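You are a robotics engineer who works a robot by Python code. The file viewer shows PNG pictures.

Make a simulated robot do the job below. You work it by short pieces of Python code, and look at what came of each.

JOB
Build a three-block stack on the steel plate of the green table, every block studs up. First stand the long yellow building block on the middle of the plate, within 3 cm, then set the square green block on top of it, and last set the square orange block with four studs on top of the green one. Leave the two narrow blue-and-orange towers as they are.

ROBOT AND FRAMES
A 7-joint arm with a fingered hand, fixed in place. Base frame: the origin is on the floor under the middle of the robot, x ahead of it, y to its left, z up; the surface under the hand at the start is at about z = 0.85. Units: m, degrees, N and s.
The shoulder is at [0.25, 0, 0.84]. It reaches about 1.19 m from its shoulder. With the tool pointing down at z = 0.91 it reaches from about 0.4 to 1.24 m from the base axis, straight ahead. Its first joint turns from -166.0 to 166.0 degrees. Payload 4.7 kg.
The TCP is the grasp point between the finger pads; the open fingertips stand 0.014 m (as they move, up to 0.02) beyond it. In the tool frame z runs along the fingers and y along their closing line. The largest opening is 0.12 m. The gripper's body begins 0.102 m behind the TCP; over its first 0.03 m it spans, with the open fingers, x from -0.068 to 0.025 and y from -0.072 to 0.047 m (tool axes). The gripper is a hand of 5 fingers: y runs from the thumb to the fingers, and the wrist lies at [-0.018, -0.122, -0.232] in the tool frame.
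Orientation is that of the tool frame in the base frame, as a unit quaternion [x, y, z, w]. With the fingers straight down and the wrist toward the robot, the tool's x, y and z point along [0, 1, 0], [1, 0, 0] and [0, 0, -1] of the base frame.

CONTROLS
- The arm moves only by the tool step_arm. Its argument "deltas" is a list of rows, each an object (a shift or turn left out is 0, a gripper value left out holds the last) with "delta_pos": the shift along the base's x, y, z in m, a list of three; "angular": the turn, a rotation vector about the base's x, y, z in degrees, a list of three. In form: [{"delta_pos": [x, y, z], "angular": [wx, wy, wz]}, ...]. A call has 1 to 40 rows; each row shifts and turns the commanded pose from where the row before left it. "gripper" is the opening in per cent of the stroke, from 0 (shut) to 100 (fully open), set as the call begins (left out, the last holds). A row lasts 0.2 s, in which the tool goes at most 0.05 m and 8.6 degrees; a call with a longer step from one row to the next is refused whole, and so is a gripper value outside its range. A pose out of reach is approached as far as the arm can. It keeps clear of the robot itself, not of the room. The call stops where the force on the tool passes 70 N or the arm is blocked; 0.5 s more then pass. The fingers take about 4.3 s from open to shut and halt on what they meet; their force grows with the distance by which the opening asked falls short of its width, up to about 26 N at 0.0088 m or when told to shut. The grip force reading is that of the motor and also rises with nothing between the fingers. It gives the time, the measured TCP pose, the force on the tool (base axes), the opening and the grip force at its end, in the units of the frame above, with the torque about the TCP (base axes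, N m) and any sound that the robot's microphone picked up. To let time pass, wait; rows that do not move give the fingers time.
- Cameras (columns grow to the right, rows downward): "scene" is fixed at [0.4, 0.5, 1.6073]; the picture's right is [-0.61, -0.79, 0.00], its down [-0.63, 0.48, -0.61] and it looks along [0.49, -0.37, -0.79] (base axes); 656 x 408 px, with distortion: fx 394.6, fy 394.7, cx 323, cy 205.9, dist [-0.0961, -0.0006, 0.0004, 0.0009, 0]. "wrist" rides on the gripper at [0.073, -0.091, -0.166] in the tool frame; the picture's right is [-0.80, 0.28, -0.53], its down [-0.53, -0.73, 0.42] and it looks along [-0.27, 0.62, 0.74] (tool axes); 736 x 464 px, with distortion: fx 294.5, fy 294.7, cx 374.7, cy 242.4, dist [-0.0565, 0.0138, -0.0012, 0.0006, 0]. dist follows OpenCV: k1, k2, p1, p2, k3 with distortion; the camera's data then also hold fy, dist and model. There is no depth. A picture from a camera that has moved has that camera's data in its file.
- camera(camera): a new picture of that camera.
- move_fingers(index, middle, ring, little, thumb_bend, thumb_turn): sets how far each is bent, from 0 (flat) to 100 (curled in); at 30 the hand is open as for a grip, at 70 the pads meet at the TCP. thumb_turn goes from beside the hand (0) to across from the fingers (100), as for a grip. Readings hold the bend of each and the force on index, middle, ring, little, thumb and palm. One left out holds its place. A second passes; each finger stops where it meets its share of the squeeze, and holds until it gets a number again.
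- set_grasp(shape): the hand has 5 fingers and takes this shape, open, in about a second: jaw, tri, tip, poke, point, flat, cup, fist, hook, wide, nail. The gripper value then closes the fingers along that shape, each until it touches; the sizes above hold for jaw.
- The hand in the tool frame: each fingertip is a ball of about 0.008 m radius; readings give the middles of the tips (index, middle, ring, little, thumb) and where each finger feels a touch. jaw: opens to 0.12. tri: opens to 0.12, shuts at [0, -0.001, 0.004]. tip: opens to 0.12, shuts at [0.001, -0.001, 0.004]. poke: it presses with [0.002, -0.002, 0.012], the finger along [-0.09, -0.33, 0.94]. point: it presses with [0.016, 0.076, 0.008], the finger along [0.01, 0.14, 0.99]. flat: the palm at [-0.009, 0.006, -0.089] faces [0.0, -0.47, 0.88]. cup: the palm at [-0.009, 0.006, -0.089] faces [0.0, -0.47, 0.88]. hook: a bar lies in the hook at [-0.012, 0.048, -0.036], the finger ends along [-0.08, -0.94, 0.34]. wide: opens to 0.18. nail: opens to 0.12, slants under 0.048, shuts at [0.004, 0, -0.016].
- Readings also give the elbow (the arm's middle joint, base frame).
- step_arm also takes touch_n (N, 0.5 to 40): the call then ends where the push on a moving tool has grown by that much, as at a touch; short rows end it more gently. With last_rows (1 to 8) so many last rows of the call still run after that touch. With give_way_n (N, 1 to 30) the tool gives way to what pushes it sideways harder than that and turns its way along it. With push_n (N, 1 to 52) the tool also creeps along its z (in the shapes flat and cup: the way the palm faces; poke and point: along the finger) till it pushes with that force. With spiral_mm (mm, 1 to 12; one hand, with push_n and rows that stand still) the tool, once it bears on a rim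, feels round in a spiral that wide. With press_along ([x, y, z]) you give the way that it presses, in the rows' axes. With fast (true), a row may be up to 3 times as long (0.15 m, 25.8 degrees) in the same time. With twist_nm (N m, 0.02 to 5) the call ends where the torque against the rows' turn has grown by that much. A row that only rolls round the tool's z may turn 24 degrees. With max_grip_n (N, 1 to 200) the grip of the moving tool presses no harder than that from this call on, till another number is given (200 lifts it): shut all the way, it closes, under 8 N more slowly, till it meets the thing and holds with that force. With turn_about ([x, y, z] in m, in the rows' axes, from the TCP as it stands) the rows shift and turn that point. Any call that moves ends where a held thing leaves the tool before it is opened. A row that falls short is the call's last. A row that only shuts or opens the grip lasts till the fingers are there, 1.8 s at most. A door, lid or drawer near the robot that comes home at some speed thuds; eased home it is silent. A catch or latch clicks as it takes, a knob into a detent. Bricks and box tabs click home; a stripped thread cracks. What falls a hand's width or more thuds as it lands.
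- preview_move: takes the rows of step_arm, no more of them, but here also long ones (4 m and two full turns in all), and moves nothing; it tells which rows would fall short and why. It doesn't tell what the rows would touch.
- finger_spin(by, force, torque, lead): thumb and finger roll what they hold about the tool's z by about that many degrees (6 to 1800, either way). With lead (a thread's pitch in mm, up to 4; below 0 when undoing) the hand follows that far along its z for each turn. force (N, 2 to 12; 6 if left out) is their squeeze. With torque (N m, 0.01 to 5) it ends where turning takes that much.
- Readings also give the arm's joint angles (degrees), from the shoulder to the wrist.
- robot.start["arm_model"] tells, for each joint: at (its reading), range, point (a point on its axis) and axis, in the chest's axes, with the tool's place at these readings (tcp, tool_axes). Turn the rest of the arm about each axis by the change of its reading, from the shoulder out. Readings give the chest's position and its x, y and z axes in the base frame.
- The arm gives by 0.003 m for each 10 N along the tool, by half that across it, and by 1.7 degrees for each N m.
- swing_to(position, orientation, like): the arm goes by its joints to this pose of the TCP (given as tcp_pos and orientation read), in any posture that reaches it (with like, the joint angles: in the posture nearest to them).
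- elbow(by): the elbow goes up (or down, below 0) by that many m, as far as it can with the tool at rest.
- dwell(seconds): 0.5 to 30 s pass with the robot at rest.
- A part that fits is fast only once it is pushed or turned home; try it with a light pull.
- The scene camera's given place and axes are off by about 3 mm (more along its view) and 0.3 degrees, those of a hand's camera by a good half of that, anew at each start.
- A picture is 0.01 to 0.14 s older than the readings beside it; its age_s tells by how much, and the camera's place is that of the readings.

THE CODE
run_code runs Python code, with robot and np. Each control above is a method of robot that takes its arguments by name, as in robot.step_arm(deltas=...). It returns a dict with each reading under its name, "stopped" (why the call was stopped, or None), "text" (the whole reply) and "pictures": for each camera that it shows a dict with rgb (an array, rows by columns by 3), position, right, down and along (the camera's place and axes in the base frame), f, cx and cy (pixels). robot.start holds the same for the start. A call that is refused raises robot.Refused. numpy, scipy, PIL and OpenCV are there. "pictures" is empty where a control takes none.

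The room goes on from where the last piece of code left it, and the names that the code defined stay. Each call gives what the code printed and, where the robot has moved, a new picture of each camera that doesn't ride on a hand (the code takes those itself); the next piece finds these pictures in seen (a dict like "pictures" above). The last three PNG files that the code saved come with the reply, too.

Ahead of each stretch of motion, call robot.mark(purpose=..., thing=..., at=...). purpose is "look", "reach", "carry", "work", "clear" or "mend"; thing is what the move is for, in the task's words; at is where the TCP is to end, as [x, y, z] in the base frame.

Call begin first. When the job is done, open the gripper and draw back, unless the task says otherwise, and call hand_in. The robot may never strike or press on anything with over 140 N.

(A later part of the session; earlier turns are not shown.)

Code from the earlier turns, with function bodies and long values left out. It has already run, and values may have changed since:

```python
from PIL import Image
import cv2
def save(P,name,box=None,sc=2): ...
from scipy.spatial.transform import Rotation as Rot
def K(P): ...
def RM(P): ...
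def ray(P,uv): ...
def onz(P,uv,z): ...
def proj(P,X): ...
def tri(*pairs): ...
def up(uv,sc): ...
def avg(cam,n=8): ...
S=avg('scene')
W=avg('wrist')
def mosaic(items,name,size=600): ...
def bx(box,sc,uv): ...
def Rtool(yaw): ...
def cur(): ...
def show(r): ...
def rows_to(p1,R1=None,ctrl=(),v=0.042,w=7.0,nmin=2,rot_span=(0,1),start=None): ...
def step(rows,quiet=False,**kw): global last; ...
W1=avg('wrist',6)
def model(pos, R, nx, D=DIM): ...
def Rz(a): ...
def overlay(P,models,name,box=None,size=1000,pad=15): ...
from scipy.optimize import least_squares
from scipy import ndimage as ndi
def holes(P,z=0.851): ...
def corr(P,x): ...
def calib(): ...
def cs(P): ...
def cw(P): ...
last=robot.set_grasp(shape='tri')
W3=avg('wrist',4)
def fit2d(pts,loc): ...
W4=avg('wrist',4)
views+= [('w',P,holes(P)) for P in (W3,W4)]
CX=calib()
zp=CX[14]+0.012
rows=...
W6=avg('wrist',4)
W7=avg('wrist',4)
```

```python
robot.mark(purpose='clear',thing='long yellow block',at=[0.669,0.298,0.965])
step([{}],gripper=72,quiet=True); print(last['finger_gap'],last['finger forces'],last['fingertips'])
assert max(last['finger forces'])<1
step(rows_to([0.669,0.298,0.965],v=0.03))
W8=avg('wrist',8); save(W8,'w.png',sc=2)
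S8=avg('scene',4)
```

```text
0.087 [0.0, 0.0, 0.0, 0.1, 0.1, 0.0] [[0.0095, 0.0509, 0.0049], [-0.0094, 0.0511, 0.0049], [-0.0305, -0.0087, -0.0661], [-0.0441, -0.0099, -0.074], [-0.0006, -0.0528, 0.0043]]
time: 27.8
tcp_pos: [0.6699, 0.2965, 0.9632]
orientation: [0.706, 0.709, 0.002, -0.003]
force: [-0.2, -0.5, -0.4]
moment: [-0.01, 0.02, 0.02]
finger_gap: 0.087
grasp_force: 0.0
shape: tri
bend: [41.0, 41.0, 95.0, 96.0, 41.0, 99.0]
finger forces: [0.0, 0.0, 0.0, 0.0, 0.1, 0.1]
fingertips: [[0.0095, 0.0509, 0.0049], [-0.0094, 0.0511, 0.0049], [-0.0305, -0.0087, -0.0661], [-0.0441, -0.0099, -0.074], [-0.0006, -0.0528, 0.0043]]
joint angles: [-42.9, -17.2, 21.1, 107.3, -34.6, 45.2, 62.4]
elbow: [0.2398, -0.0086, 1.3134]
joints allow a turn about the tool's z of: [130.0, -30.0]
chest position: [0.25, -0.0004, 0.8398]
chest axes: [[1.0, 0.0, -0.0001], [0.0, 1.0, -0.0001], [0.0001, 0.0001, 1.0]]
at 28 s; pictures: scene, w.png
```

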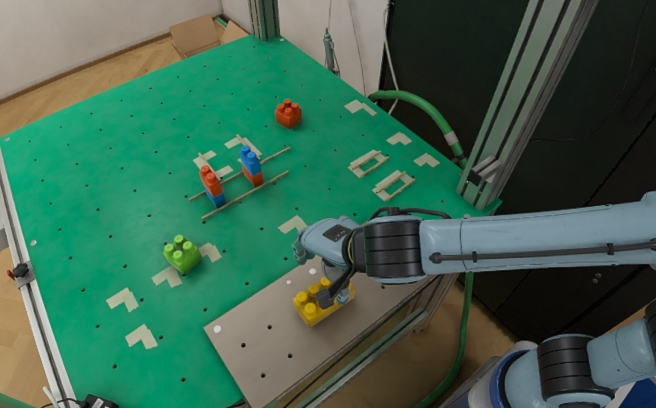

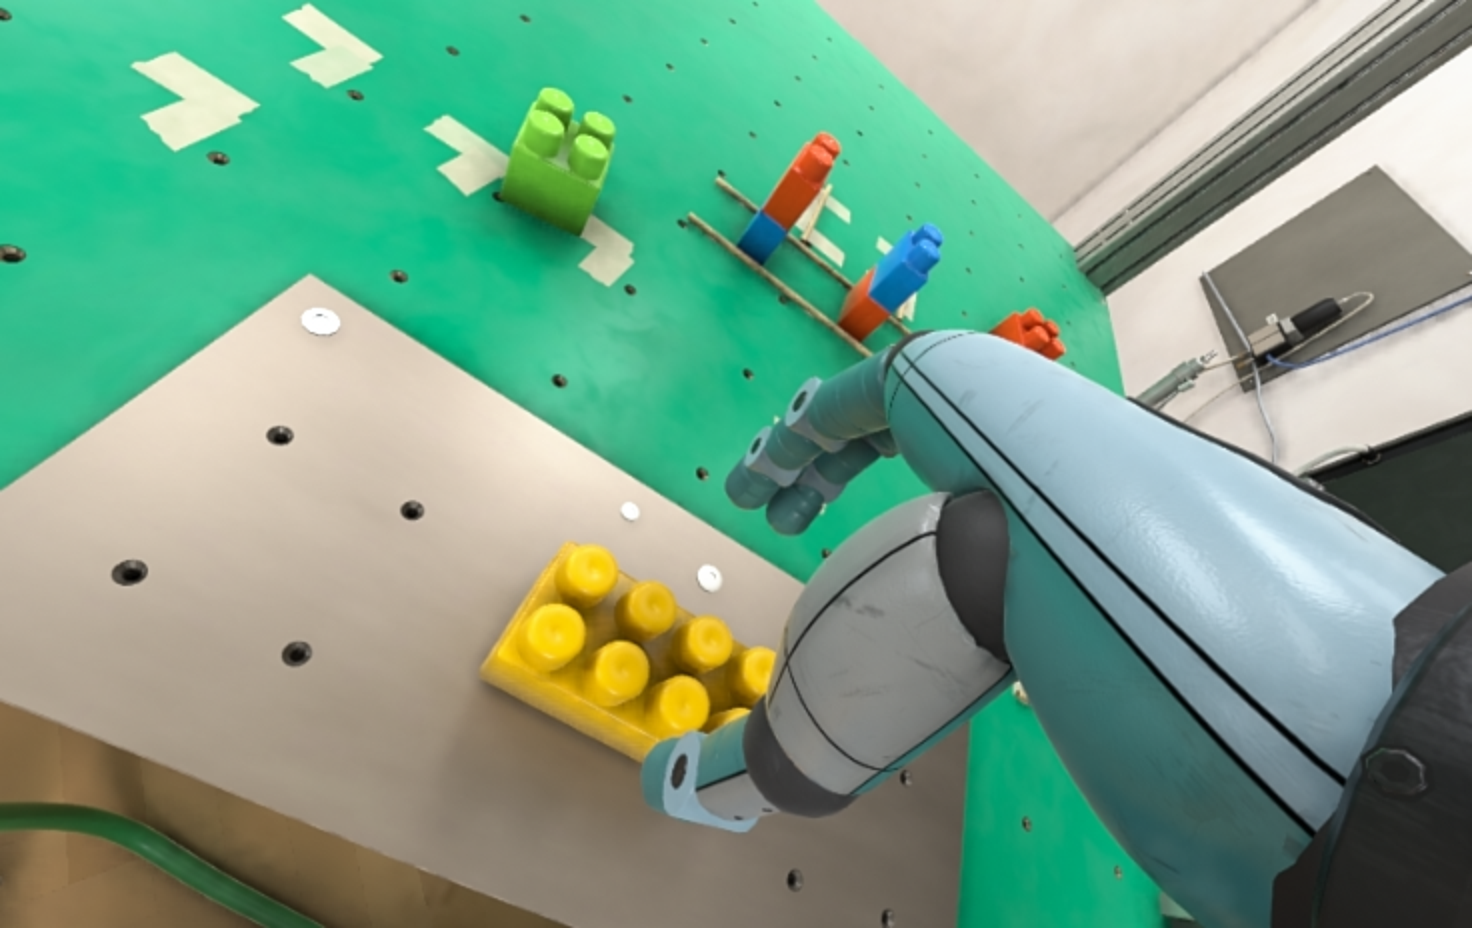

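```python
views+= [('w',P,holes(P)) for P in (W6,W8)]
print([len(v[2]) for v in views]); CX=calib()
DIM=dict(p=0.028,w=0.055,h=0.040,hs=0.017,r=0.0102,fs=0.002,fb=0.0012)
def contour_ids(o,nx,D):
    L=D['w']+(nx-2)*D['p']; half=np.array([L/2,D['w']/2,D['h']/2]); oc=o-[0,0,D['h']/2]
    B=[];Sd=[]
    for ax in range(3):
        a,b=[k for k in range(3) if k!=ax]
        for sa in(-1,1):
            for sb in(-1,1):
                if (sa*oc[a]>half[a])!=(sb*oc[b]>half[b]):
                    for t in np.linspace(-1,1,int(half[ax]*2/0.002))[2:-2]:
                        q=np.zeros(3);q[ax]=t;q[a]=sa;q[b]=sb; T=np.eye(3)[ax]; N=q.copy();N[ax]=0
                        B.append(np.r_[q,T,N])
    for i in range(nx):
        for j in range(2):
            ci,cj=i-(nx-1)/2,j-.5; v=o[:2]-np.array([ci,cj])*D['p']; a0=np.arctan2(v[1],v[0]); da=np.arccos(min(1,D['r']/np.linalg.norm(v)))
            for a in np.linspace(a0+da,a0+2*np.pi-da,18): Sd.append([ci,cj,a,1,-np.sin(a),np.cos(a),0,np.cos(a),np.sin(a),0.5])
            for a in (a0+da,a0-da):
                for t in (.3,.5,.7,.85): Sd.append([ci,cj,a,t,0,0,1,np.cos(a),np.sin(a),0])
    return np.array(B),np.array(Sd)
def contour_pts(ids,o,nx,D):
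    B,Sd=ids; L=D['w']+(nx-2)*D['p']; half=np.array([L/2,D['w']/2,D['h']/2])
    X1=B[:,:3]*(half-D['fb'])+[0,0,D['h']/2]; rr=D['r']-D['fs']
    X2=np.c_[Sd[:,0]*D['p']+rr*np.cos(Sd[:,2]),Sd[:,1]*D['p']+rr*np.sin(Sd[:,2]),D['h']+Sd[:,3]*(D['hs']-D['fs'])]
    X=np.r_[X1,X2];T=np.r_[B[:,3:6],Sd[:,4:7]];N=np.r_[B[:,6:9],Sd[:,7:10]];f=np.r_[np.full(len(B),D['fb']),np.full(len(Sd),D['fs'])]
    n=np.cross(X-o,T);n/=np.linalg.norm(n,axis=1)[:,None];n*=np.sign((n*N).sum(1))[:,None]
    return X+f[:,None]*n,n,T
def inside(Y,nx,D):
    L=D['w']+(nx-2)*D['p']; half=np.array([L/2,D['w']/2,D['h']/2])
    m=np.linalg.norm(np.maximum(np.abs(Y-[0,0,D['h']/2])-(half-D['fb']),0),axis=-1)<D['fb']
    for i in range(nx):
        for j in range(2):
            rho=np.hypot(Y[...,0]-(i-(nx-1)/2)*D['p'],Y[...,1]-(j-.5)*D['p'])
            m|=(np.hypot(np.maximum(rho-D['r']+D['fs'],0),np.maximum(Y[...,2]-D['h']-D['hs']+D['fs'],0))<D['fs'])&(Y[...,2]>D['h']/2)
    return m
def iscol(c,col):
    r,g,b=c[...,0],c[...,1],c[...,2]
    if col=='y': return (r>g)&(g>0.55*r)&(b<0.62*g)
    if col=='g': return (g>r)&(r>b*1.05)&(g>1.25*b)
    return (r>1.55*g)&(r>1.6*b)
def matches(P,pos,R,nx,D,col,rng):
    o=R.inv().apply(P['position']-pos); ids=contour_ids(o,nx,D); X,n,T=contour_pts(ids,o,nx,D)
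    d=o-X;d/=np.linalg.norm(d,axis=1)[:,None]
    vis=~inside((X+n*0.0005)[:,None]+d[:,None]*np.arange(0.0,0.12,0.001)[None,:,None],nx,D).any(1)
    Xw=R.apply(X)+pos; uv=proj(P,Xw); t=proj(P,Xw+R.apply(T)*1e-4)-uv; nn=np.c_[-t[:,1],t[:,0]]; nn/=np.linalg.norm(nn,axis=1)[:,None]
    nn*=np.sign((nn*(proj(P,Xw+R.apply(n)*1e-4)-uv)).sum(1))[:,None]
    s=np.arange(-rng-2,rng+2.01,0.25); Q=uv[:,None]+nn[:,None]*s[None,:,None]
    img=P['rgb'].astype(float)
    prof=np.stack([ndi.map_coordinates(img[...,k],[Q[...,1],Q[...,0]],order=1,mode='nearest') for k in range(3)],-1)
    g=np.linalg.norm(ndi.gaussian_filter1d(prof,2.5,axis=1,order=1),axis=-1)*4
    k=(g*np.exp(-.5*(s/rng/1.2)**2))[:,8:-8].argmax(1)+8; ar=np.arange(len(k))
    for _ in range(3): k=np.clip(k+np.sign(g[ar,k+1]-g[ar,k-1]).astype(int)*(np.maximum(g[ar,k+1],g[ar,k-1])>g[ar,k]),7,len(s)-8)
    ok=vis&(g[ar,k]>10)&(k>8)&(k<len(s)-9)&iscol(prof[ar,k-7],col)
    den=g[ar,k-1]-2*g[ar,k]+g[ar,k+1]; off=np.clip(.5*(g[ar,k-1]-g[ar,k+1])/np.where(abs(den)<1e-9,-1,den),-.5,.5)
    return ids,ok,uv+nn*(s[k]+off*.25)[:,None],nn
def fitblock(Ps,pos,R,nx,col,free='xyw',dims=(),D=None,rngs=(6,4,3,2,2),verbose=True):
    D=dict(D or DIM); pos=np.array(pos,float); idx=['xyzuvw'.index(c) for c in free]
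    for rng in rngs:
        M=[matches(P,pos,R,nx,D,col,rng) for P in Ps]
        def unpack(x):
            v=np.zeros(6);v[idx]=x[:len(idx)]; D2=dict(D)
            for k,dn in enumerate(dims): D2[dn]+=x[len(idx)+k]
            return pos+v[:3],Rot.from_rotvec(v[3:]*20)*R,D2
        def res(x):
            p2,R2,D2=unpack(x); out=[]
            for P,(ids,ok,tg,nn) in zip(Ps,M):
                if not ok.any(): continue
                X,_,_=contour_pts(ids,R2.inv().apply(P['position']-p2),nx,D2)
                out.append(((proj(P,R2.apply(X[ok])+p2)-tg[ok])*nn[ok]).sum(1))
            return np.r_[np.concatenate(out),x/0.005]
        o=least_squares(res,np.zeros(len(idx)+len(dims)),loss='cauchy',f_scale=rng/4,x_scale=0.001)
        pos,R,D=unpack(o.x)
    if verbose: print('pos',pos,'eul',R.as_euler('xyz',degrees=True).round(2),'tilt(up)',R.apply([0,0,1])[:2].round(3),'n',len(o.fun),'mad',np.median(abs(o.fun)).round(2),{k:round(D[k],4) for k in dims})
    return pos,R,D
def showfit(P,blocks,name,size=900,pad=20,box=None):
    pts=[]
    for pos,R,nx in blocks:
        o=R.inv().apply(P['position']-pos); X,n,T=contour_pts(contour_ids(o,nx,DIM),o,nx,DIM)
        d=o-X;d/=np.linalg.norm(d,axis=1)[:,None]
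        Y=R.apply(((X+n*0.0005)[:,None]+d[:,None]*np.arange(0.0,0.15,0.001)[None,:,None]).reshape(-1,3))+pos
        vis=np.ones(len(X),bool)
        for p2,R2,n2 in blocks: vis&=~inside(R2.inv().apply(Y-p2).reshape(len(X),-1,3),n2,DIM).any(1)
        pts.append(proj(P,R.apply(X[vis])+pos))
    if box is None:
        al=np.vstack(pts); lo=al.min(0)-pad;hi=al.max(0)+pad; box=(int(lo[0]),int(lo[1]),int(hi[0]),int(hi[1]))
    sc=max(1,int(size/max(box[2]-box[0],box[3]-box[1])))
    im=Image.fromarray(P['rgb']).crop(box); im=np.array(im.resize((im.width*sc,im.height*sc),Image.BICUBIC))
    for k,p in enumerate(pts):
        for q in (p-box[:2]+.5)*sc-.5: cv2.circle(im,tuple(int(v) for v in q*16),24,[(255,0,255),(0,0,255),(0,0,0)][k%3],-1,cv2.LINE_AA,4)
    Image.fromarray(im).save(name); print(name,box,sc)
ZT=CX[14]; ZP=ZT+0.012
yp,yR,_=fitblock([cw(W8)],[0.663,0.296,ZP],Rz(90),4,'y')
yp,yR,D=fitblock([cw(W8),cw(W7),cs(S8)],yp,yR,4,'y',free='xyzw',dims=('p','w','h','hs','r','fs'))
gp,gR,_=fitblock([cw(W8),cw(W6),cw(W),cs(S8)],[0.928,0.478,ZT],Rz(17),2,'g')
gp,gR,Dg=fitblock([cw(W8),cw(W6),cw(W),cs(S8)],gp,gR,2,'g',free='xyzw',dims=('p','w','h','hs','r'),rngs=(3,2,2,2))
fitblock([cw(W3),cw(W4)],[1.1073,-0.158,ZT],Rz(3.3),4,'y',free='xyzw',dims=('p','w','h','hs','r','fs'))
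fitblock([cw(W1),cs(S)],[1.078,-0.191,ZT],Rz(0.3),4,'y',free='xyzw',dims=('p','w','h','hs','r','fs'))
DIM=D
showfit(cw(W8),[(yp,yR,4)],'a.png');showfit(cs(S8),[(yp,yR,4)],'b.png',size=700);showfit(cw(W8),[(gp,gR,2)],'c.png',size=700)
```

```text
[58, 20, 2, 1, 0, 8, 11]
[-0.0003 -0.0001  0.0009 -0.0002  0.0016  0.0011] [ 0.0033  0.0013  0.002  -0.0046 -0.0001  0.0071] [ 0.9987  0.2971  0.8492 -0.0038  0.0998  0.0996] [np.float64(0.14), np.float64(0.3), np.float64(0.5), np.float64(0.82), np.float64(0.96), np.float64(0.39)]
sd [0.0015 0.0015 0.0019 0.001  0.0012 0.0013 0.0012 0.0011 0.0016 0.0011
 0.001  0.0012 0.001  0.0006 0.0021 0.0015 0.0001 0.0001]
pos [0.6613 0.2954 0.8612] eul [ 0.    0.   88.11] tilt(up) [0. 0.] n 274 mad 0.38 {}
pos [0.6599 0.297  0.8643] eul [ 0.    0.   87.85] tilt(up) [0. 0.] n 676 mad 0.25 {'p': np.float64(0.0273), 'w': np.float64(0.0539), 'h': np.float64(0.042), 'hs': np.float64(0.0157), 'r': np.float64(0.0105), 'fs': np.float64(0.0029)}
pos [0.9328 0.4776 0.8492] eul [ 0.    0.   17.07] tilt(up) [0. 0.] n 728 mad 0.4 {}
pos [0.933  0.4776 0.8473] eul [ 0.    0.   16.73] tilt(up) [0. 0.] n 716 mad 0.32 {'p': np.float64(0.0282), 'w': np.float64(0.0548), 'h': np.float64(0.0445), 'hs': np.float64(0.0138), 'r': np.float64(0.0106)}
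pos [ 1.1045 -0.1602  0.8484] eul [0.  0.  3.2] tilt(up) [0. 0.] n 392 mad 0.14 {'p': np.float64(0.0283), 'w': np.float64(0.0561), 'h': np.float64(0.0389), 'hs': np.float64(0.0173), 'r': np.float64(0.0111), 'fs': np.float64(0.0046)}
pos [ 1.0755 -0.1927  0.8493] eul [0.  0.  0.2] tilt(up) [0. 0.] n 547 mad 0.12 {'p': np.float64(0.0279), 'w': np.float64(0.0553), 'h': np.float64(0.0404), 'hs': np.float64(0.0185), 'r': np.float64(0.0108), 'fs': np.float64(0.0062)}
a.png (221, 251, 411, 413) 4
b.png (273, 248, 374, 345) 6
c.png (230, 24, 326, 136) 6
at 28 s; pictures: a.png, b.png, c.png
```

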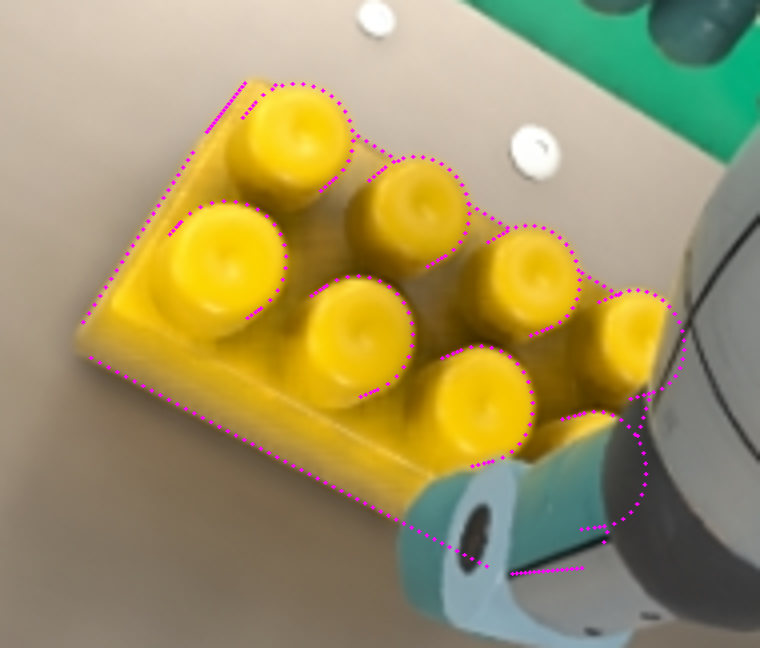

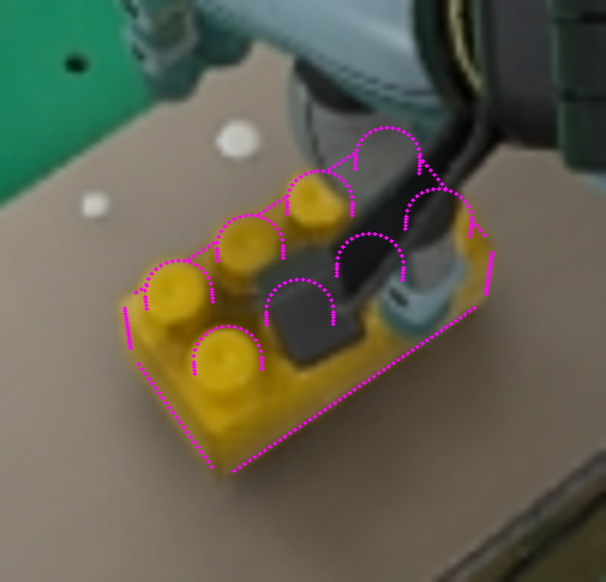

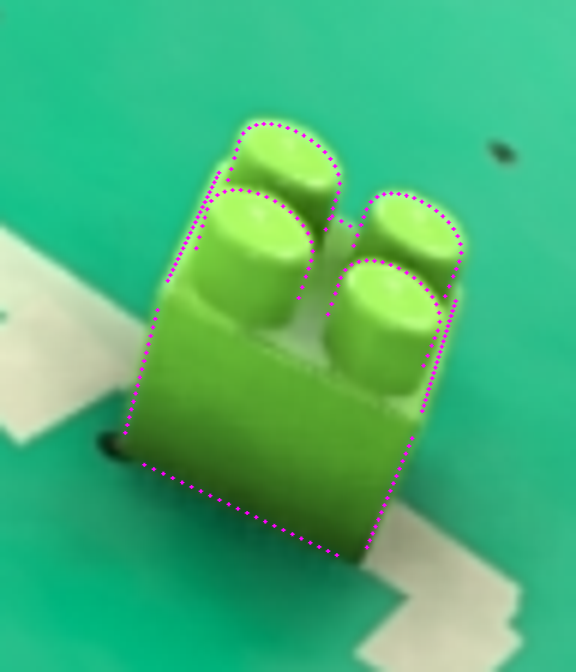

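```python
def calib():
    nw=sum(1 for v in views if v[0]=='w')
    def res(x,full=False):
        r=[];k=0
        for t,P,h in views:
            if t=='s': Q=corr(P,x[:6])
            else: Q=corr(P,x[6:12]+x[18+6*k:24+6*k]);k+=1
            if len(h)==0: continue
            X=np.c_[(h[:,0]-10)*x[16],(h[:,1]-3)*x[17],np.zeros(len(h))]
            X=Rot.from_rotvec([0,0,x[15]]).apply(X)+x[12:15]
            sg=np.hypot(0.2,0.0005*P['f']/((X-P['position'])@P['along']))[:,None]
            r.append(((proj(Q,X)-h[:,2:])/sg).ravel())
        if full: return r
        return np.r_[np.concatenate(r),x[:3]/[.002,.002,.004],x[3:6]/0.004,x[6:9]/[.0012,.0012,.002],x[9:12]/0.0025,(x[14]-.85)/0.004,x[18:]/np.tile([.0008]*3+[.002]*3,nw)]
    x0=np.r_[np.zeros(12),1,.3,.85,0,.1,.1,np.zeros(6*nw)]
    o=least_squares(res,x0,loss='soft_l1',x_scale=0.001,f_scale=2)
    print(o.x[:6],o.x[6:12],o.x[12:18],[float(round(np.sqrt(np.mean(r**2)),2)) for r in res(o.x,True)]); print(o.x[18:].reshape(-1,6))
    return o.x
CX=calib(); ZT=CX[14]; ZP=ZT+0.012
DIM=dict(p=0.028,w=0.0553,h=0.040,hs=0.0175,r=0.0108,fs=0.004,fb=0.0012)
gp,gR,_=fitblock([cw(W8),cw(W6),cw(W),cs(S8)],[0.931,0.478,ZT],Rz(17),2,'g')
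gy=gR.as_euler('xyz',degrees=True)[2]
t=gp+Rtool(gy).apply([0,0.002,0])
assert np.linalg.norm(t[:2]-[0.933,0.478])<0.006
robot.mark(purpose='reach',thing='square green block',at=[t[0],t[1],0.881])
step(rows_to([t[0],t[1],0.930],Rtool(gy),ctrl=[[0.72,0.33,1.0],[t[0]-0.02,t[1]-0.015,1.0]]))
W9=avg('wrist',6); S9=avg('scene',4); save(W9,'w.png',sc=2)
gp,gR,_=fitblock([cw(W9)],gp,gR,2,'g'); showfit(cw(W9),[(gp,gR,2)],'a.png',size=700)
```

```text
[ 0.0007  0.0008 -0.0022 -0.0002 -0.0009 -0.0022] [ 0.0006  0.0007 -0.0005 -0.0039  0.0017  0.0014] [0.9984 0.2998 0.8491 0.0004 0.1001 0.0999] [0.51, 0.45, 0.35, 0.06, 0.52, 0.43]
[[ 0.0002 -0.0004 -0.0004  0.0009  0.0012  0.0008]
 [-0.      0.0003 -0.0004 -0.0006 -0.0005 -0.0004]
 [ 0.     -0.0001  0.0001  0.0001  0.0001  0.0001]
 [-0.      0.     -0.     -0.      0.     -0.    ]
 [-0.0002  0.001   0.0006 -0.0028 -0.0003 -0.0001]
 [ 0.0003 -0.0004  0.0002 -0.0001  0.0006  0.0005]]
pos [0.9303 0.4807 0.8491] eul [ 0.    0.   16.87] tilt(up) [0. 0.] n 704 mad 0.27 {}
time: 30.5
tcp_pos: [0.9334, 0.4818, 0.9295]
orientation: [0.597, 0.803, -0.002, 0.001]
force: [0.2, 0.8, 0.4]
moment: [0.01, 0.01, 0.0]
finger_gap: 0.087
grasp_force: 0.1
shape: tri
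bend: [41.0, 41.0, 95.0, 96.0, 41.0, 99.0]
finger forces: [0.1, 0.0, 0.0, 0.1, 0.0, 0.0]
fingertips: [[0.0095, 0.0509, 0.0049], [-0.0094, 0.0511, 0.0049], [-0.0305, -0.0087, -0.0661], [-0.0441, -0.0099, -0.074], [-0.0006, -0.0528, 0.0043]]
joint angles: [-37.0, 24.5, 13.3, 66.4, -18.4, 42.1, 30.3]
elbow: [0.4817, 0.1707, 1.2262]
joints allow a turn about the tool's z of: [90.0, -110.0]
chest position: [0.25, -0.0003, 0.8398]
chest axes: [[1.0, 0.0, -0.0001], [0.0, 1.0, -0.0001], [0.0001, 0.0001, 1.0]]
pos [0.9332 0.4783 0.8491] eul [ 0.    0.   16.97] tilt(up) [0. 0.] n 146 mad 0.23 {}
a.png (265, 255, 404, 391) 5
at 31 s; pictures: scene, w.png, a.png
```

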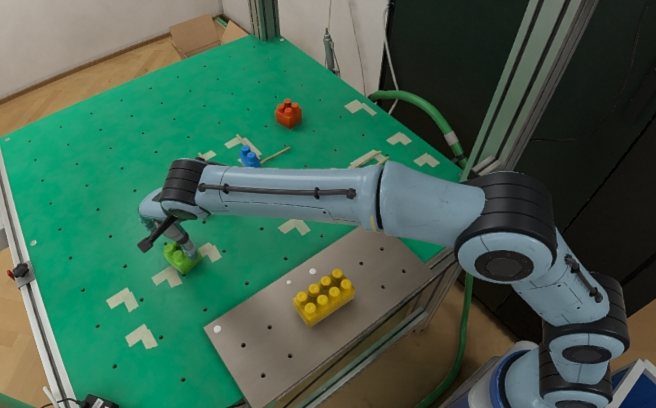

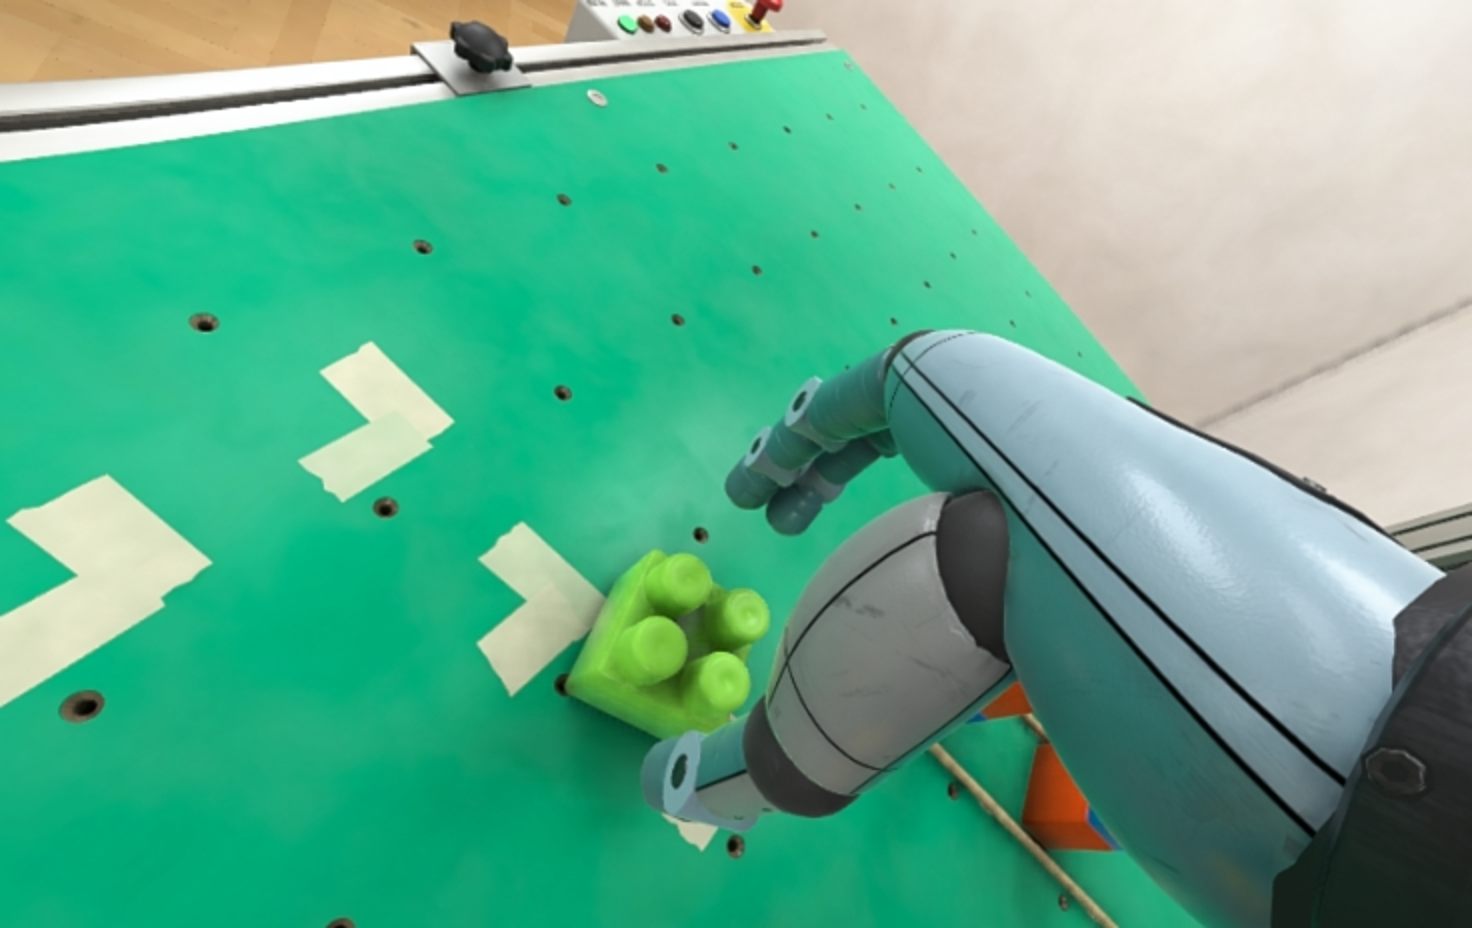

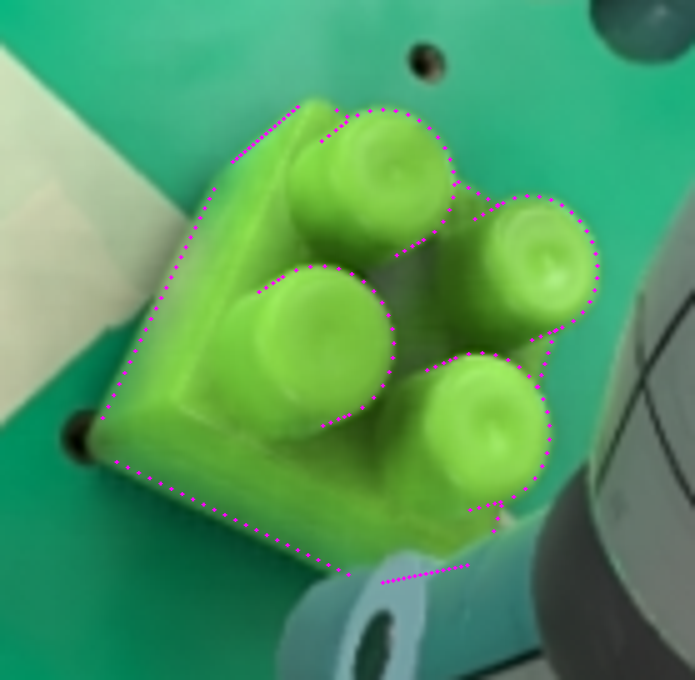

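```python
t=np.array([0.9345,0.4795,0.881])
step(rows_to(t,Rtool(17),v=0.006),touch_n=6,quiet=True); print(last['tcp_pos'],last['force'],last['stopped'])
W10=avg('wrist',6)
gp2,gR2,_=fitblock([cw(W10)],gp,gR,2,'g')
uv=proj(cw(W10),gp+gR.apply([[a*.014,b*.014,.055] for a in(-1,1) for b in (-1,1)])).round().astype(int)
okc=iscol(W10['rgb'][uv[:,1],uv[:,0]].astype(float),'g'); print(okc)
if last['stopped'] is None and np.linalg.norm(gp2-gp)<0.003 and okc.sum()>=2:
    step([{}],gripper=0)
W11=avg('wrist',6); save(W11,'w.png',sc=2)
```

```text
[0.9333, 0.4786, 0.8832] [-0.6, 0.1, 0.4] None
pos [0.9305 0.4792 0.8491] eul [ 0.    0.   16.48] tilt(up) [0. 0.] n 105 mad 0.26 {}
[False  True  True  True]
time: 36.0
tcp_pos: [0.9331, 0.4787, 0.883]
orientation: [0.597, 0.803, -0.001, 0.002]
force: [0.0, -1.3, -0.2]
mean force: [0.06, 0.25, 0.0]
moment: [0.02, 0.02, 0.01]
finger_gap: 0.0456
grasp_force: 26.1
shape: tri
bend: [55.0, 55.0, 100.0, 100.0, 55.0, 100.0]
finger forces: [12.3, 12.5, 0.0, 0.1, 24.8, 0.0]
fingertips: [[0.0096, 0.0294, 0.0041], [-0.0116, 0.0302, 0.0048], [-0.0299, -0.0073, -0.0743], [-0.0429, -0.0074, -0.0818], [0.0002, -0.037, 0.0029]]
touch: [[0.0101, 0.0251, 0.0039], [-0.0116, 0.0247, 0.0053], -, -, [-0.0008, -0.0314, 0.0022]]
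joint angles: [-36.8, 24.2, 16.2, 69.2, -20.3, 36.9, 32.7]
elbow: [0.4835, 0.1742, 1.2201]
joints allow a turn about the tool's z of: [90.0, -120.0]
chest position: [0.25, -0.0003, 0.8398]
chest axes: [[1.0, 0.0, -0.0001], [0.0, 1.0, -0.0001], [0.0001, 0.0001, 1.0]]
at 36 s; pictures: scene, w.png
```

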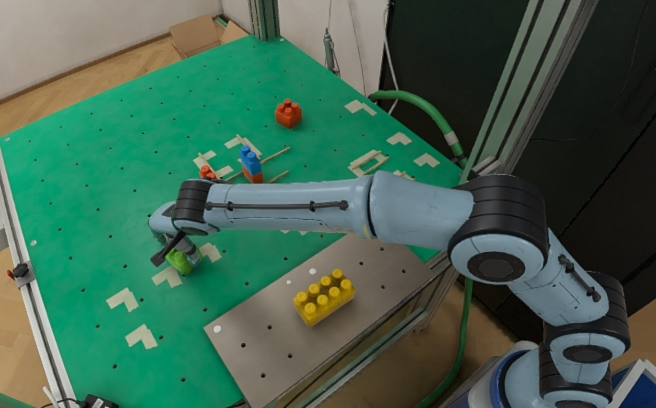

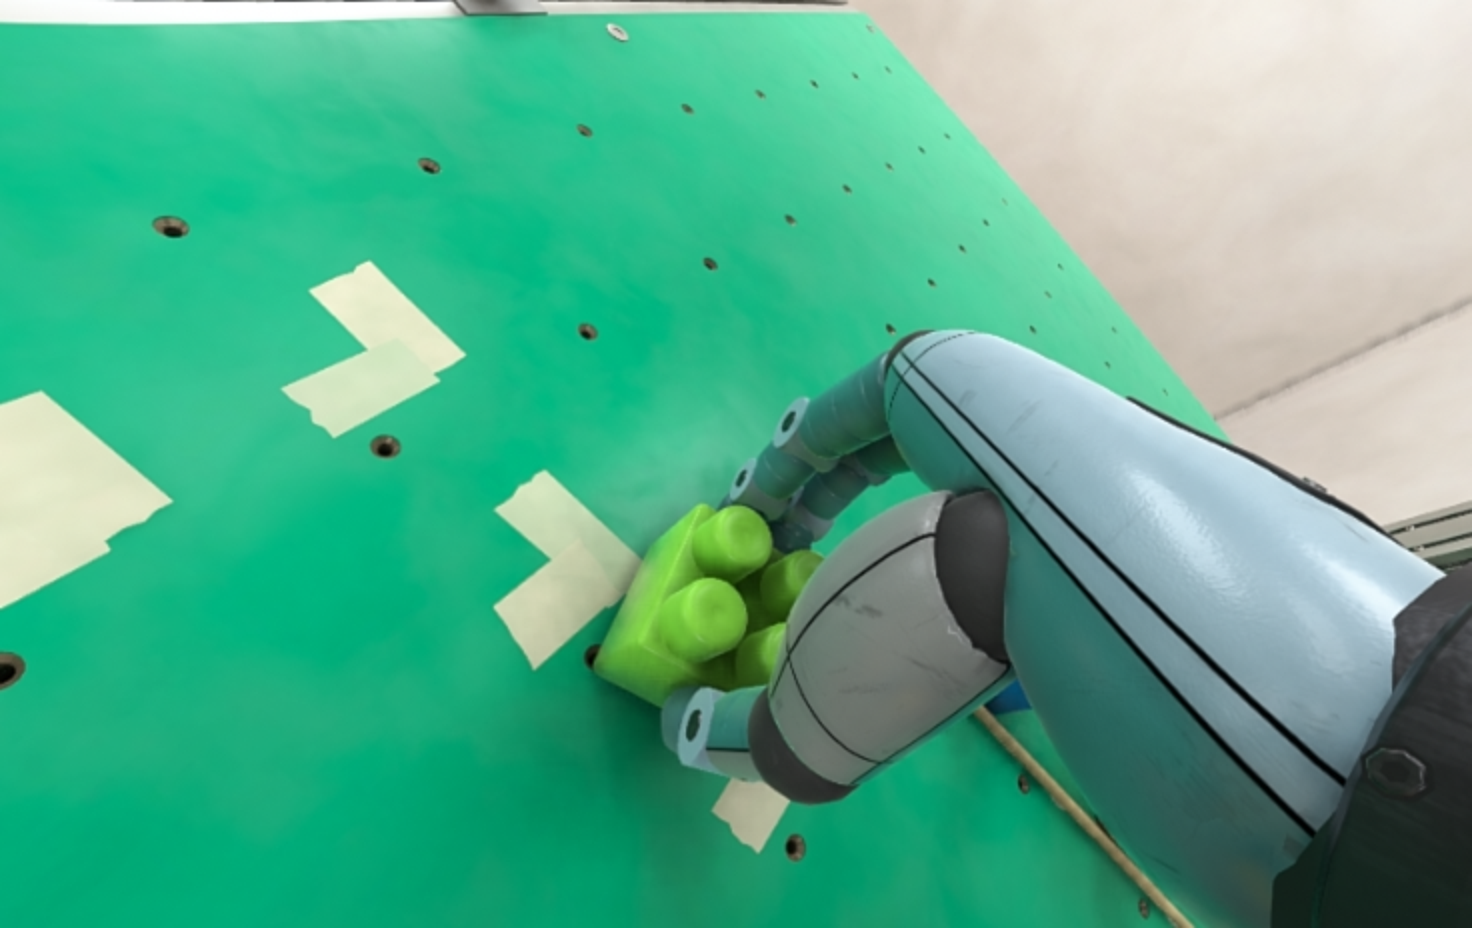

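```python
views+= [('w',P,holes(P)) for P in (W9,W10)]
CX=calib(); ZT=CX[14]; ZP=ZT+0.012
gp,gR,_=fitblock([cw(W11)],gp2,gR2,2,'g')
p,R=cur(); g_t=R.inv().apply(gp-p); g_R=R.inv()*gR; print('in hand',g_t,g_R.as_matrix())
fitblock([cs(S9)],[0.661,0.297,ZP],Rz(88),4,'y')
fitblock([cw(W8)],[0.661,0.297,ZP],Rz(88),4,'y')
yp,yR,_=fitblock([cs(S9),cw(W8)],[0.661,0.297,ZP],Rz(88),4,'y')
def tool_for(bp,bR,t,Rr):
    Rt=bR*Rr.inv(); return bp-Rt.apply(t),Rt
tp,tR=tool_for(yp+[0,0,0.0575+0.014],yR*Rz(-90),g_t,g_R); print(tp,tR.as_quat())
assert np.linalg.norm(tp-[0.664,0.298,0.966])<0.008
robot.mark(purpose='carry',thing='square green block',at=[tp[0],tp[1],tp[2]-0.031])
step(rows_to(tp,tR,ctrl=[[p[0],p[1],1.02],[tp[0]+0.03,tp[1]+0.02,1.06]],rot_span=(0.15,0.9)))
W12=avg('wrist',8); S12=avg('scene',6); save(W12,'w.png',box=(200,200,460,440),sc=4)
```

```text
[ 0.0002  0.0004 -0.0013 -0.0002 -0.0004 -0.0016] [ 0.0005  0.0002 -0.     -0.0052  0.0021  0.0018] [ 0.9989  0.2993  0.849  -0.0004  0.1     0.0998] [0.51, 0.45, 0.35, 0.07, 0.53, 0.43, 0.36, 0.29]
[[ 0.0003 -0.0004 -0.0004  0.0015  0.0013  0.0008]
 [ 0.      0.0002 -0.0004 -0.0005 -0.0004 -0.0004]
 [ 0.     -0.0001  0.0001  0.0002  0.0001  0.0001]
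 [-0.      0.      0.     -0.      0.      0.    ]
 [-0.      0.0009  0.0006 -0.0023  0.      0.    ]
 [ 0.0005 -0.0005  0.0004  0.0004  0.0009  0.0006]
 [-0.0013  0.0004 -0.0007 -0.0013  0.0005  0.0003]
 [ 0.0004 -0.0004  0.0004 -0.0006 -0.0011 -0.0003]]
pos [0.9281 0.4783 0.8491] eul [ 0.    0.   16.24] tilt(up) [0. 0.] n 104 mad 0.25 {}
in hand [ 0.0012 -0.005   0.0339] [[-0.0087  1.     -0.0044]
 [ 1.      0.0087  0.0008]
 [ 0.0008 -0.0044 -1.    ]]
pos [0.6614 0.2977 0.861 ] eul [ 0.    0.   88.43] tilt(up) [0. 0.] n 351 mad 0.2 {}
pos [0.6604 0.2977 0.861 ] eul [ 0.    0.   88.38] tilt(up) [0. 0.] n 277 mad 0.2 {}
pos [0.6606 0.2976 0.861 ] eul [ 0.    0.   88.41] tilt(up) [0. 0.] n 622 mad 0.27 {}
[0.6655 0.2965 0.9664] [ 0.7138  0.7004 -0.0013  0.0018]
time: 39.1
tcp_pos: [0.666, 0.2963, 0.9673]
orientation: [0.714, 0.701, 0.002, 0.002]
force: [-0.4, 0.5, -0.7]
moment: [0.02, -0.01, 0.03]
finger_gap: 0.0459
grasp_force: 25.9
shape: tri
bend: [55.0, 55.0, 100.0, 100.0, 55.0, 100.0]
finger forces: [12.0, 12.7, 0.0, 0.1, 24.8, 0.1]
fingertips: [[0.0096, 0.0294, 0.0041], [-0.0116, 0.0302, 0.0048], [-0.0308, -0.0048, -0.0779], [-0.0442, -0.0071, -0.0832], [0.0002, -0.037, 0.0029]]
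touch: [[0.0102, 0.0252, 0.0042], [-0.0112, 0.0254, 0.0046], -, -, [0.0001, -0.0319, 0.0026]]
joint angles: [-43.9, -18.3, 22.7, 106.3, -35.7, 47.0, 64.5]
elbow: [0.238, -0.011, 1.31]
joints allow a turn about the tool's z of: [130.0, -30.0]
chest position: [0.25, -0.0004, 0.8398]
chest axes: [[1.0, 0.0, -0.0001], [0.0, 1.0, -0.0001], [0.0001, 0.0001, 1.0]]
at 39 s; pictures: scene, w.png
```

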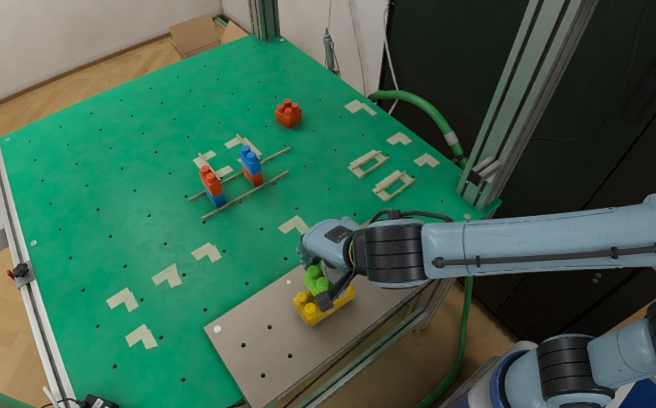

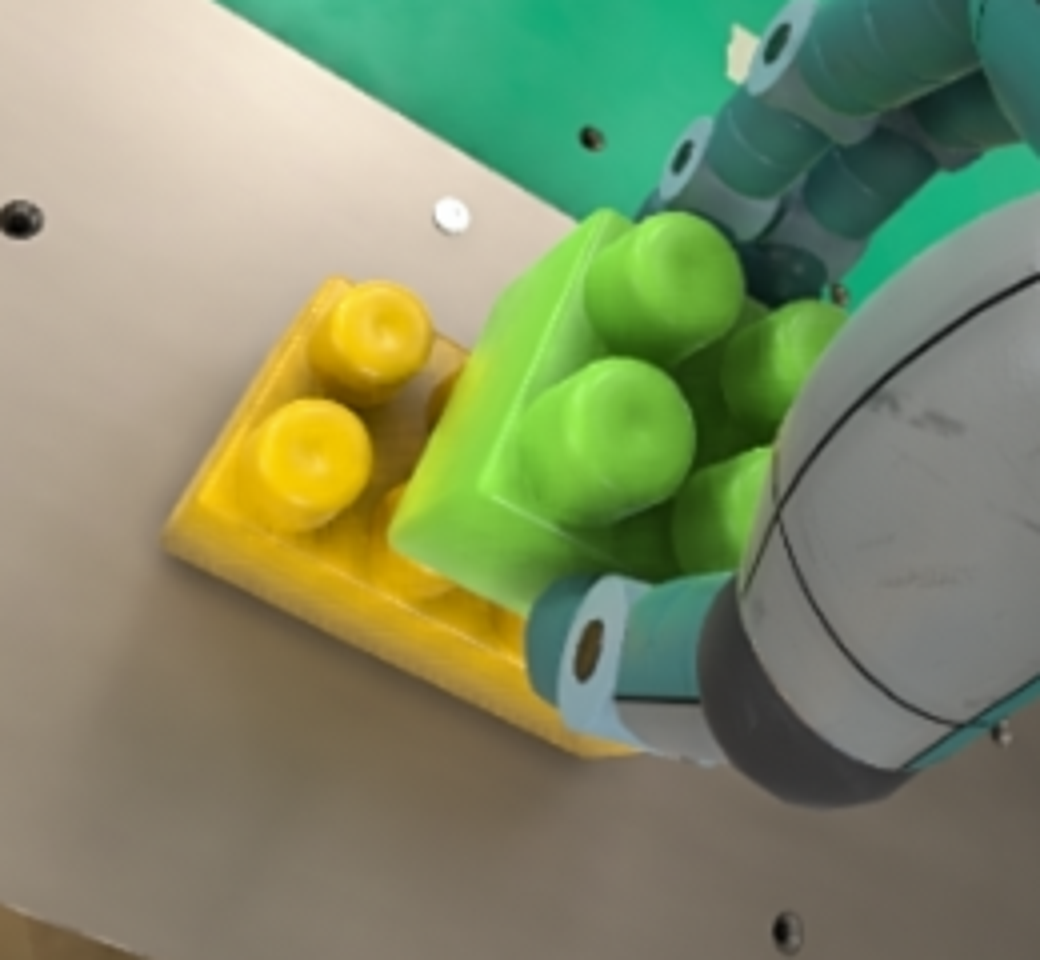

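```python
p,R=cur(); g0=p+R.apply(g_t); gR0=R*g_R; print('pred',g0,gR0.as_euler('xyz',degrees=True))
print('green wrist'); ga=fitblock([cw(W12)],g0,gR0,2,'g',rngs=(3,2,2))
print('green scene'); gb=fitblock([cs(S12)],g0,gR0,2,'g',rngs=(3,2,2))
print('green both'); gc=fitblock([cs(S12),cw(W12)],g0,gR0,2,'g',free='xyzuvw',rngs=(3,2,2))
print('yellow wrist'); ya=fitblock([cw(W12)],yp,yR,4,'y',rngs=(3,2,2))
print('yellow scene'); yb=fitblock([cs(S12)],yp,yR,4,'y',rngs=(3,2,2))
showfit(cw(W12),[(ya[0],ya[1],4),(ga[0],ga[1],2)],'a.png',size=1100)
showfit(cs(S12),[(yb[0],yb[1],4),(gb[0],gb[1],2)],'b.png',size=900)
```

```text
pred [0.6613 0.2976 0.9333] [ 0.2575 -0.2769 -1.5519]
green wrist
pos [0.6627 0.2965 0.9333] eul [ 0.26 -0.28 -1.16] tilt(up) [-0.005 -0.004] n 124 mad 0.46 {}
green scene
pos [0.6615 0.2975 0.9333] eul [ 0.26 -0.28 -2.83] tilt(up) [-0.005 -0.004] n 96 mad 0.22 {}
green both
pos [0.6603 0.2977 0.9363] eul [ 0.18  0.27 -1.35] tilt(up) [ 0.005 -0.003] n 223 mad 0.23 {}
yellow wrist
pos [0.6615 0.2971 0.861 ] eul [ 0.    0.   88.02] tilt(up) [0. 0.] n 167 mad 0.23 {}
yellow scene
pos [0.6613 0.2976 0.861 ] eul [ 0.    0.   88.37] tilt(up) [0. 0.] n 176 mad 0.18 {}
a.png (221, 232, 438, 409) 5
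b.png (272, 237, 374, 346) 8
at 39 s; pictures: a.png, b.png
```

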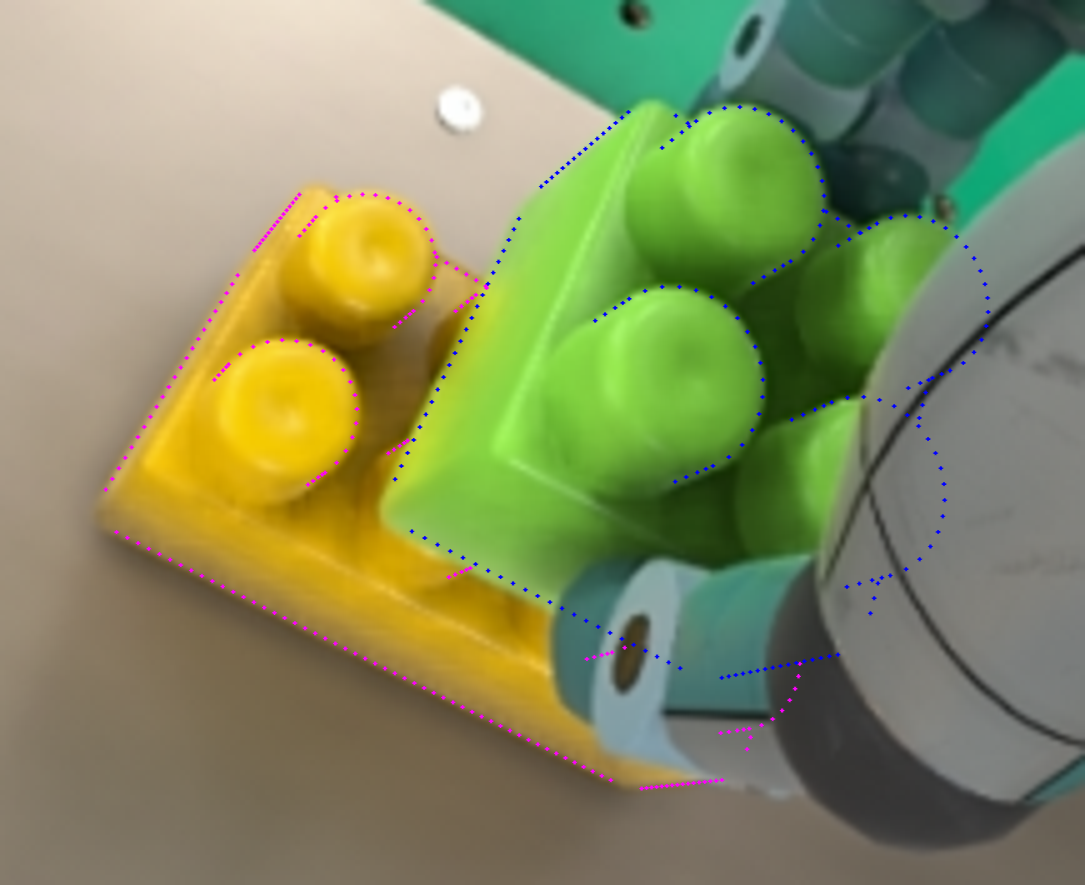

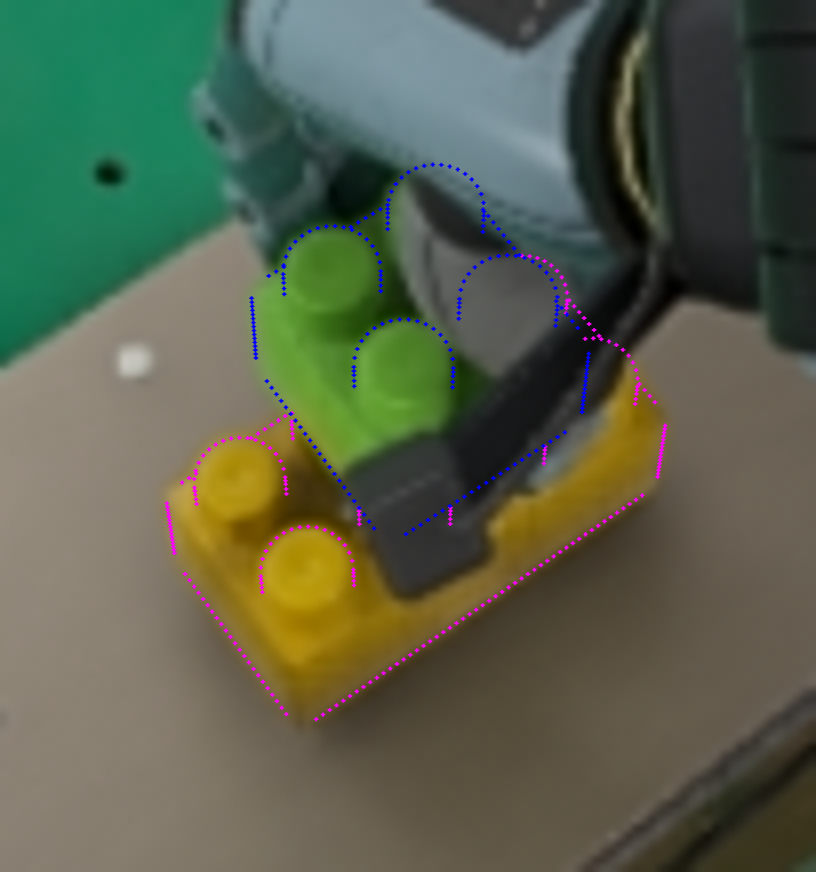

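```python
step([{'delta_pos':[0,0,-d]} for d in [0.004]*2+[0.002]*14],touch_n=6); print(last['stopped'])
W13=avg('wrist',6); S13=avg('scene',4); save(W13,'w.png',box=(200,200,460,440),sc=4)
def both(Wp,Sp):
    p,R=cur(); g0=p+R.apply(g_t); gR0=R*g_R; print('pred',g0)
    print('g');gc=fitblock([cs(Sp),cw(Wp)],g0,gR0,2,'g',free='xyzuvw',rngs=(4,3,2,2))
    ga=fitblock([cw(Wp)],g0,gR0,2,'g',free='xyzuvw',rngs=(4,3,2,2))
    print('y');ya=fitblock([cw(Wp)],yp,yR,4,'y',rngs=(4,3,2,2))
    yb=fitblock([cs(Sp)],yp,yR,4,'y',rngs=(3,2,2))
    return gc,ya
_=both(W13,S13)
```

```text
time: 43.0
tcp_pos: [0.6655, 0.2956, 0.9361]
orientation: [0.713, 0.701, 0.001, 0.001]
force: [1.1, -0.8, 1.2]
moment: [-0.01, 0.06, -0.01]
finger_gap: 0.0459
grasp_force: 26.2
shape: tri
bend: [55.0, 55.0, 100.0, 100.0, 55.0, 100.0]
finger forces: [12.2, 13.0, 0.0, 0.1, 25.0, 0.1]
fingertips: [[0.0096, 0.0294, 0.0041], [-0.0116, 0.0302, 0.0048], [-0.0308, -0.0048, -0.0779], [-0.0442, -0.0071, -0.0832], [0.0002, -0.037, 0.0029]]
touch: [[0.0101, 0.0246, 0.0041], [-0.011, 0.0251, 0.0053], -, -, [0.0002, -0.031, 0.0031]]
joint angles: [-43.9, -18.3, 24.9, 107.9, -37.7, 44.0, 67.5]
elbow: [0.244, -0.0013, 1.3083]
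joints allow a turn about the tool's z of: [130.0, -20.0]
chest position: [0.25, -0.0004, 0.8398]
chest axes: [[1.0, 0.0, -0.0001], [0.0, 1.0, 0.0], [0.0001, 0.0, 1.0]]
stopped in row 16: the force on the tool changed by as much as was asked; the commanded pose now lies on the row's line, as far along as the tool got
stopped in row 16: the force on the tool changed by as much as was asked; the commanded pose now lies on the row's line, as far along as the tool got
pred [0.6607 0.2969 0.9022]
g
pos [0.6603 0.2958 0.9044] eul [-1.07  0.35 -0.81] tilt(up) [0.006 0.019] n 193 mad 0.31 {}
pos [0.6603 0.2955 0.9044] eul [-1.37  0.33 -0.78] tilt(up) [0.006 0.024] n 111 mad 0.23 {}
y
pos [0.661  0.2963 0.861 ] eul [ 0.    0.   88.21] tilt(up) [0. 0.] n 129 mad 0.18 {}
pos [0.6612 0.2978 0.861 ] eul [ 0.    0.   88.67] tilt(up) [0. 0.] n 141 mad 0.3 {}
at 43 s; pictures: scene, w.png
```

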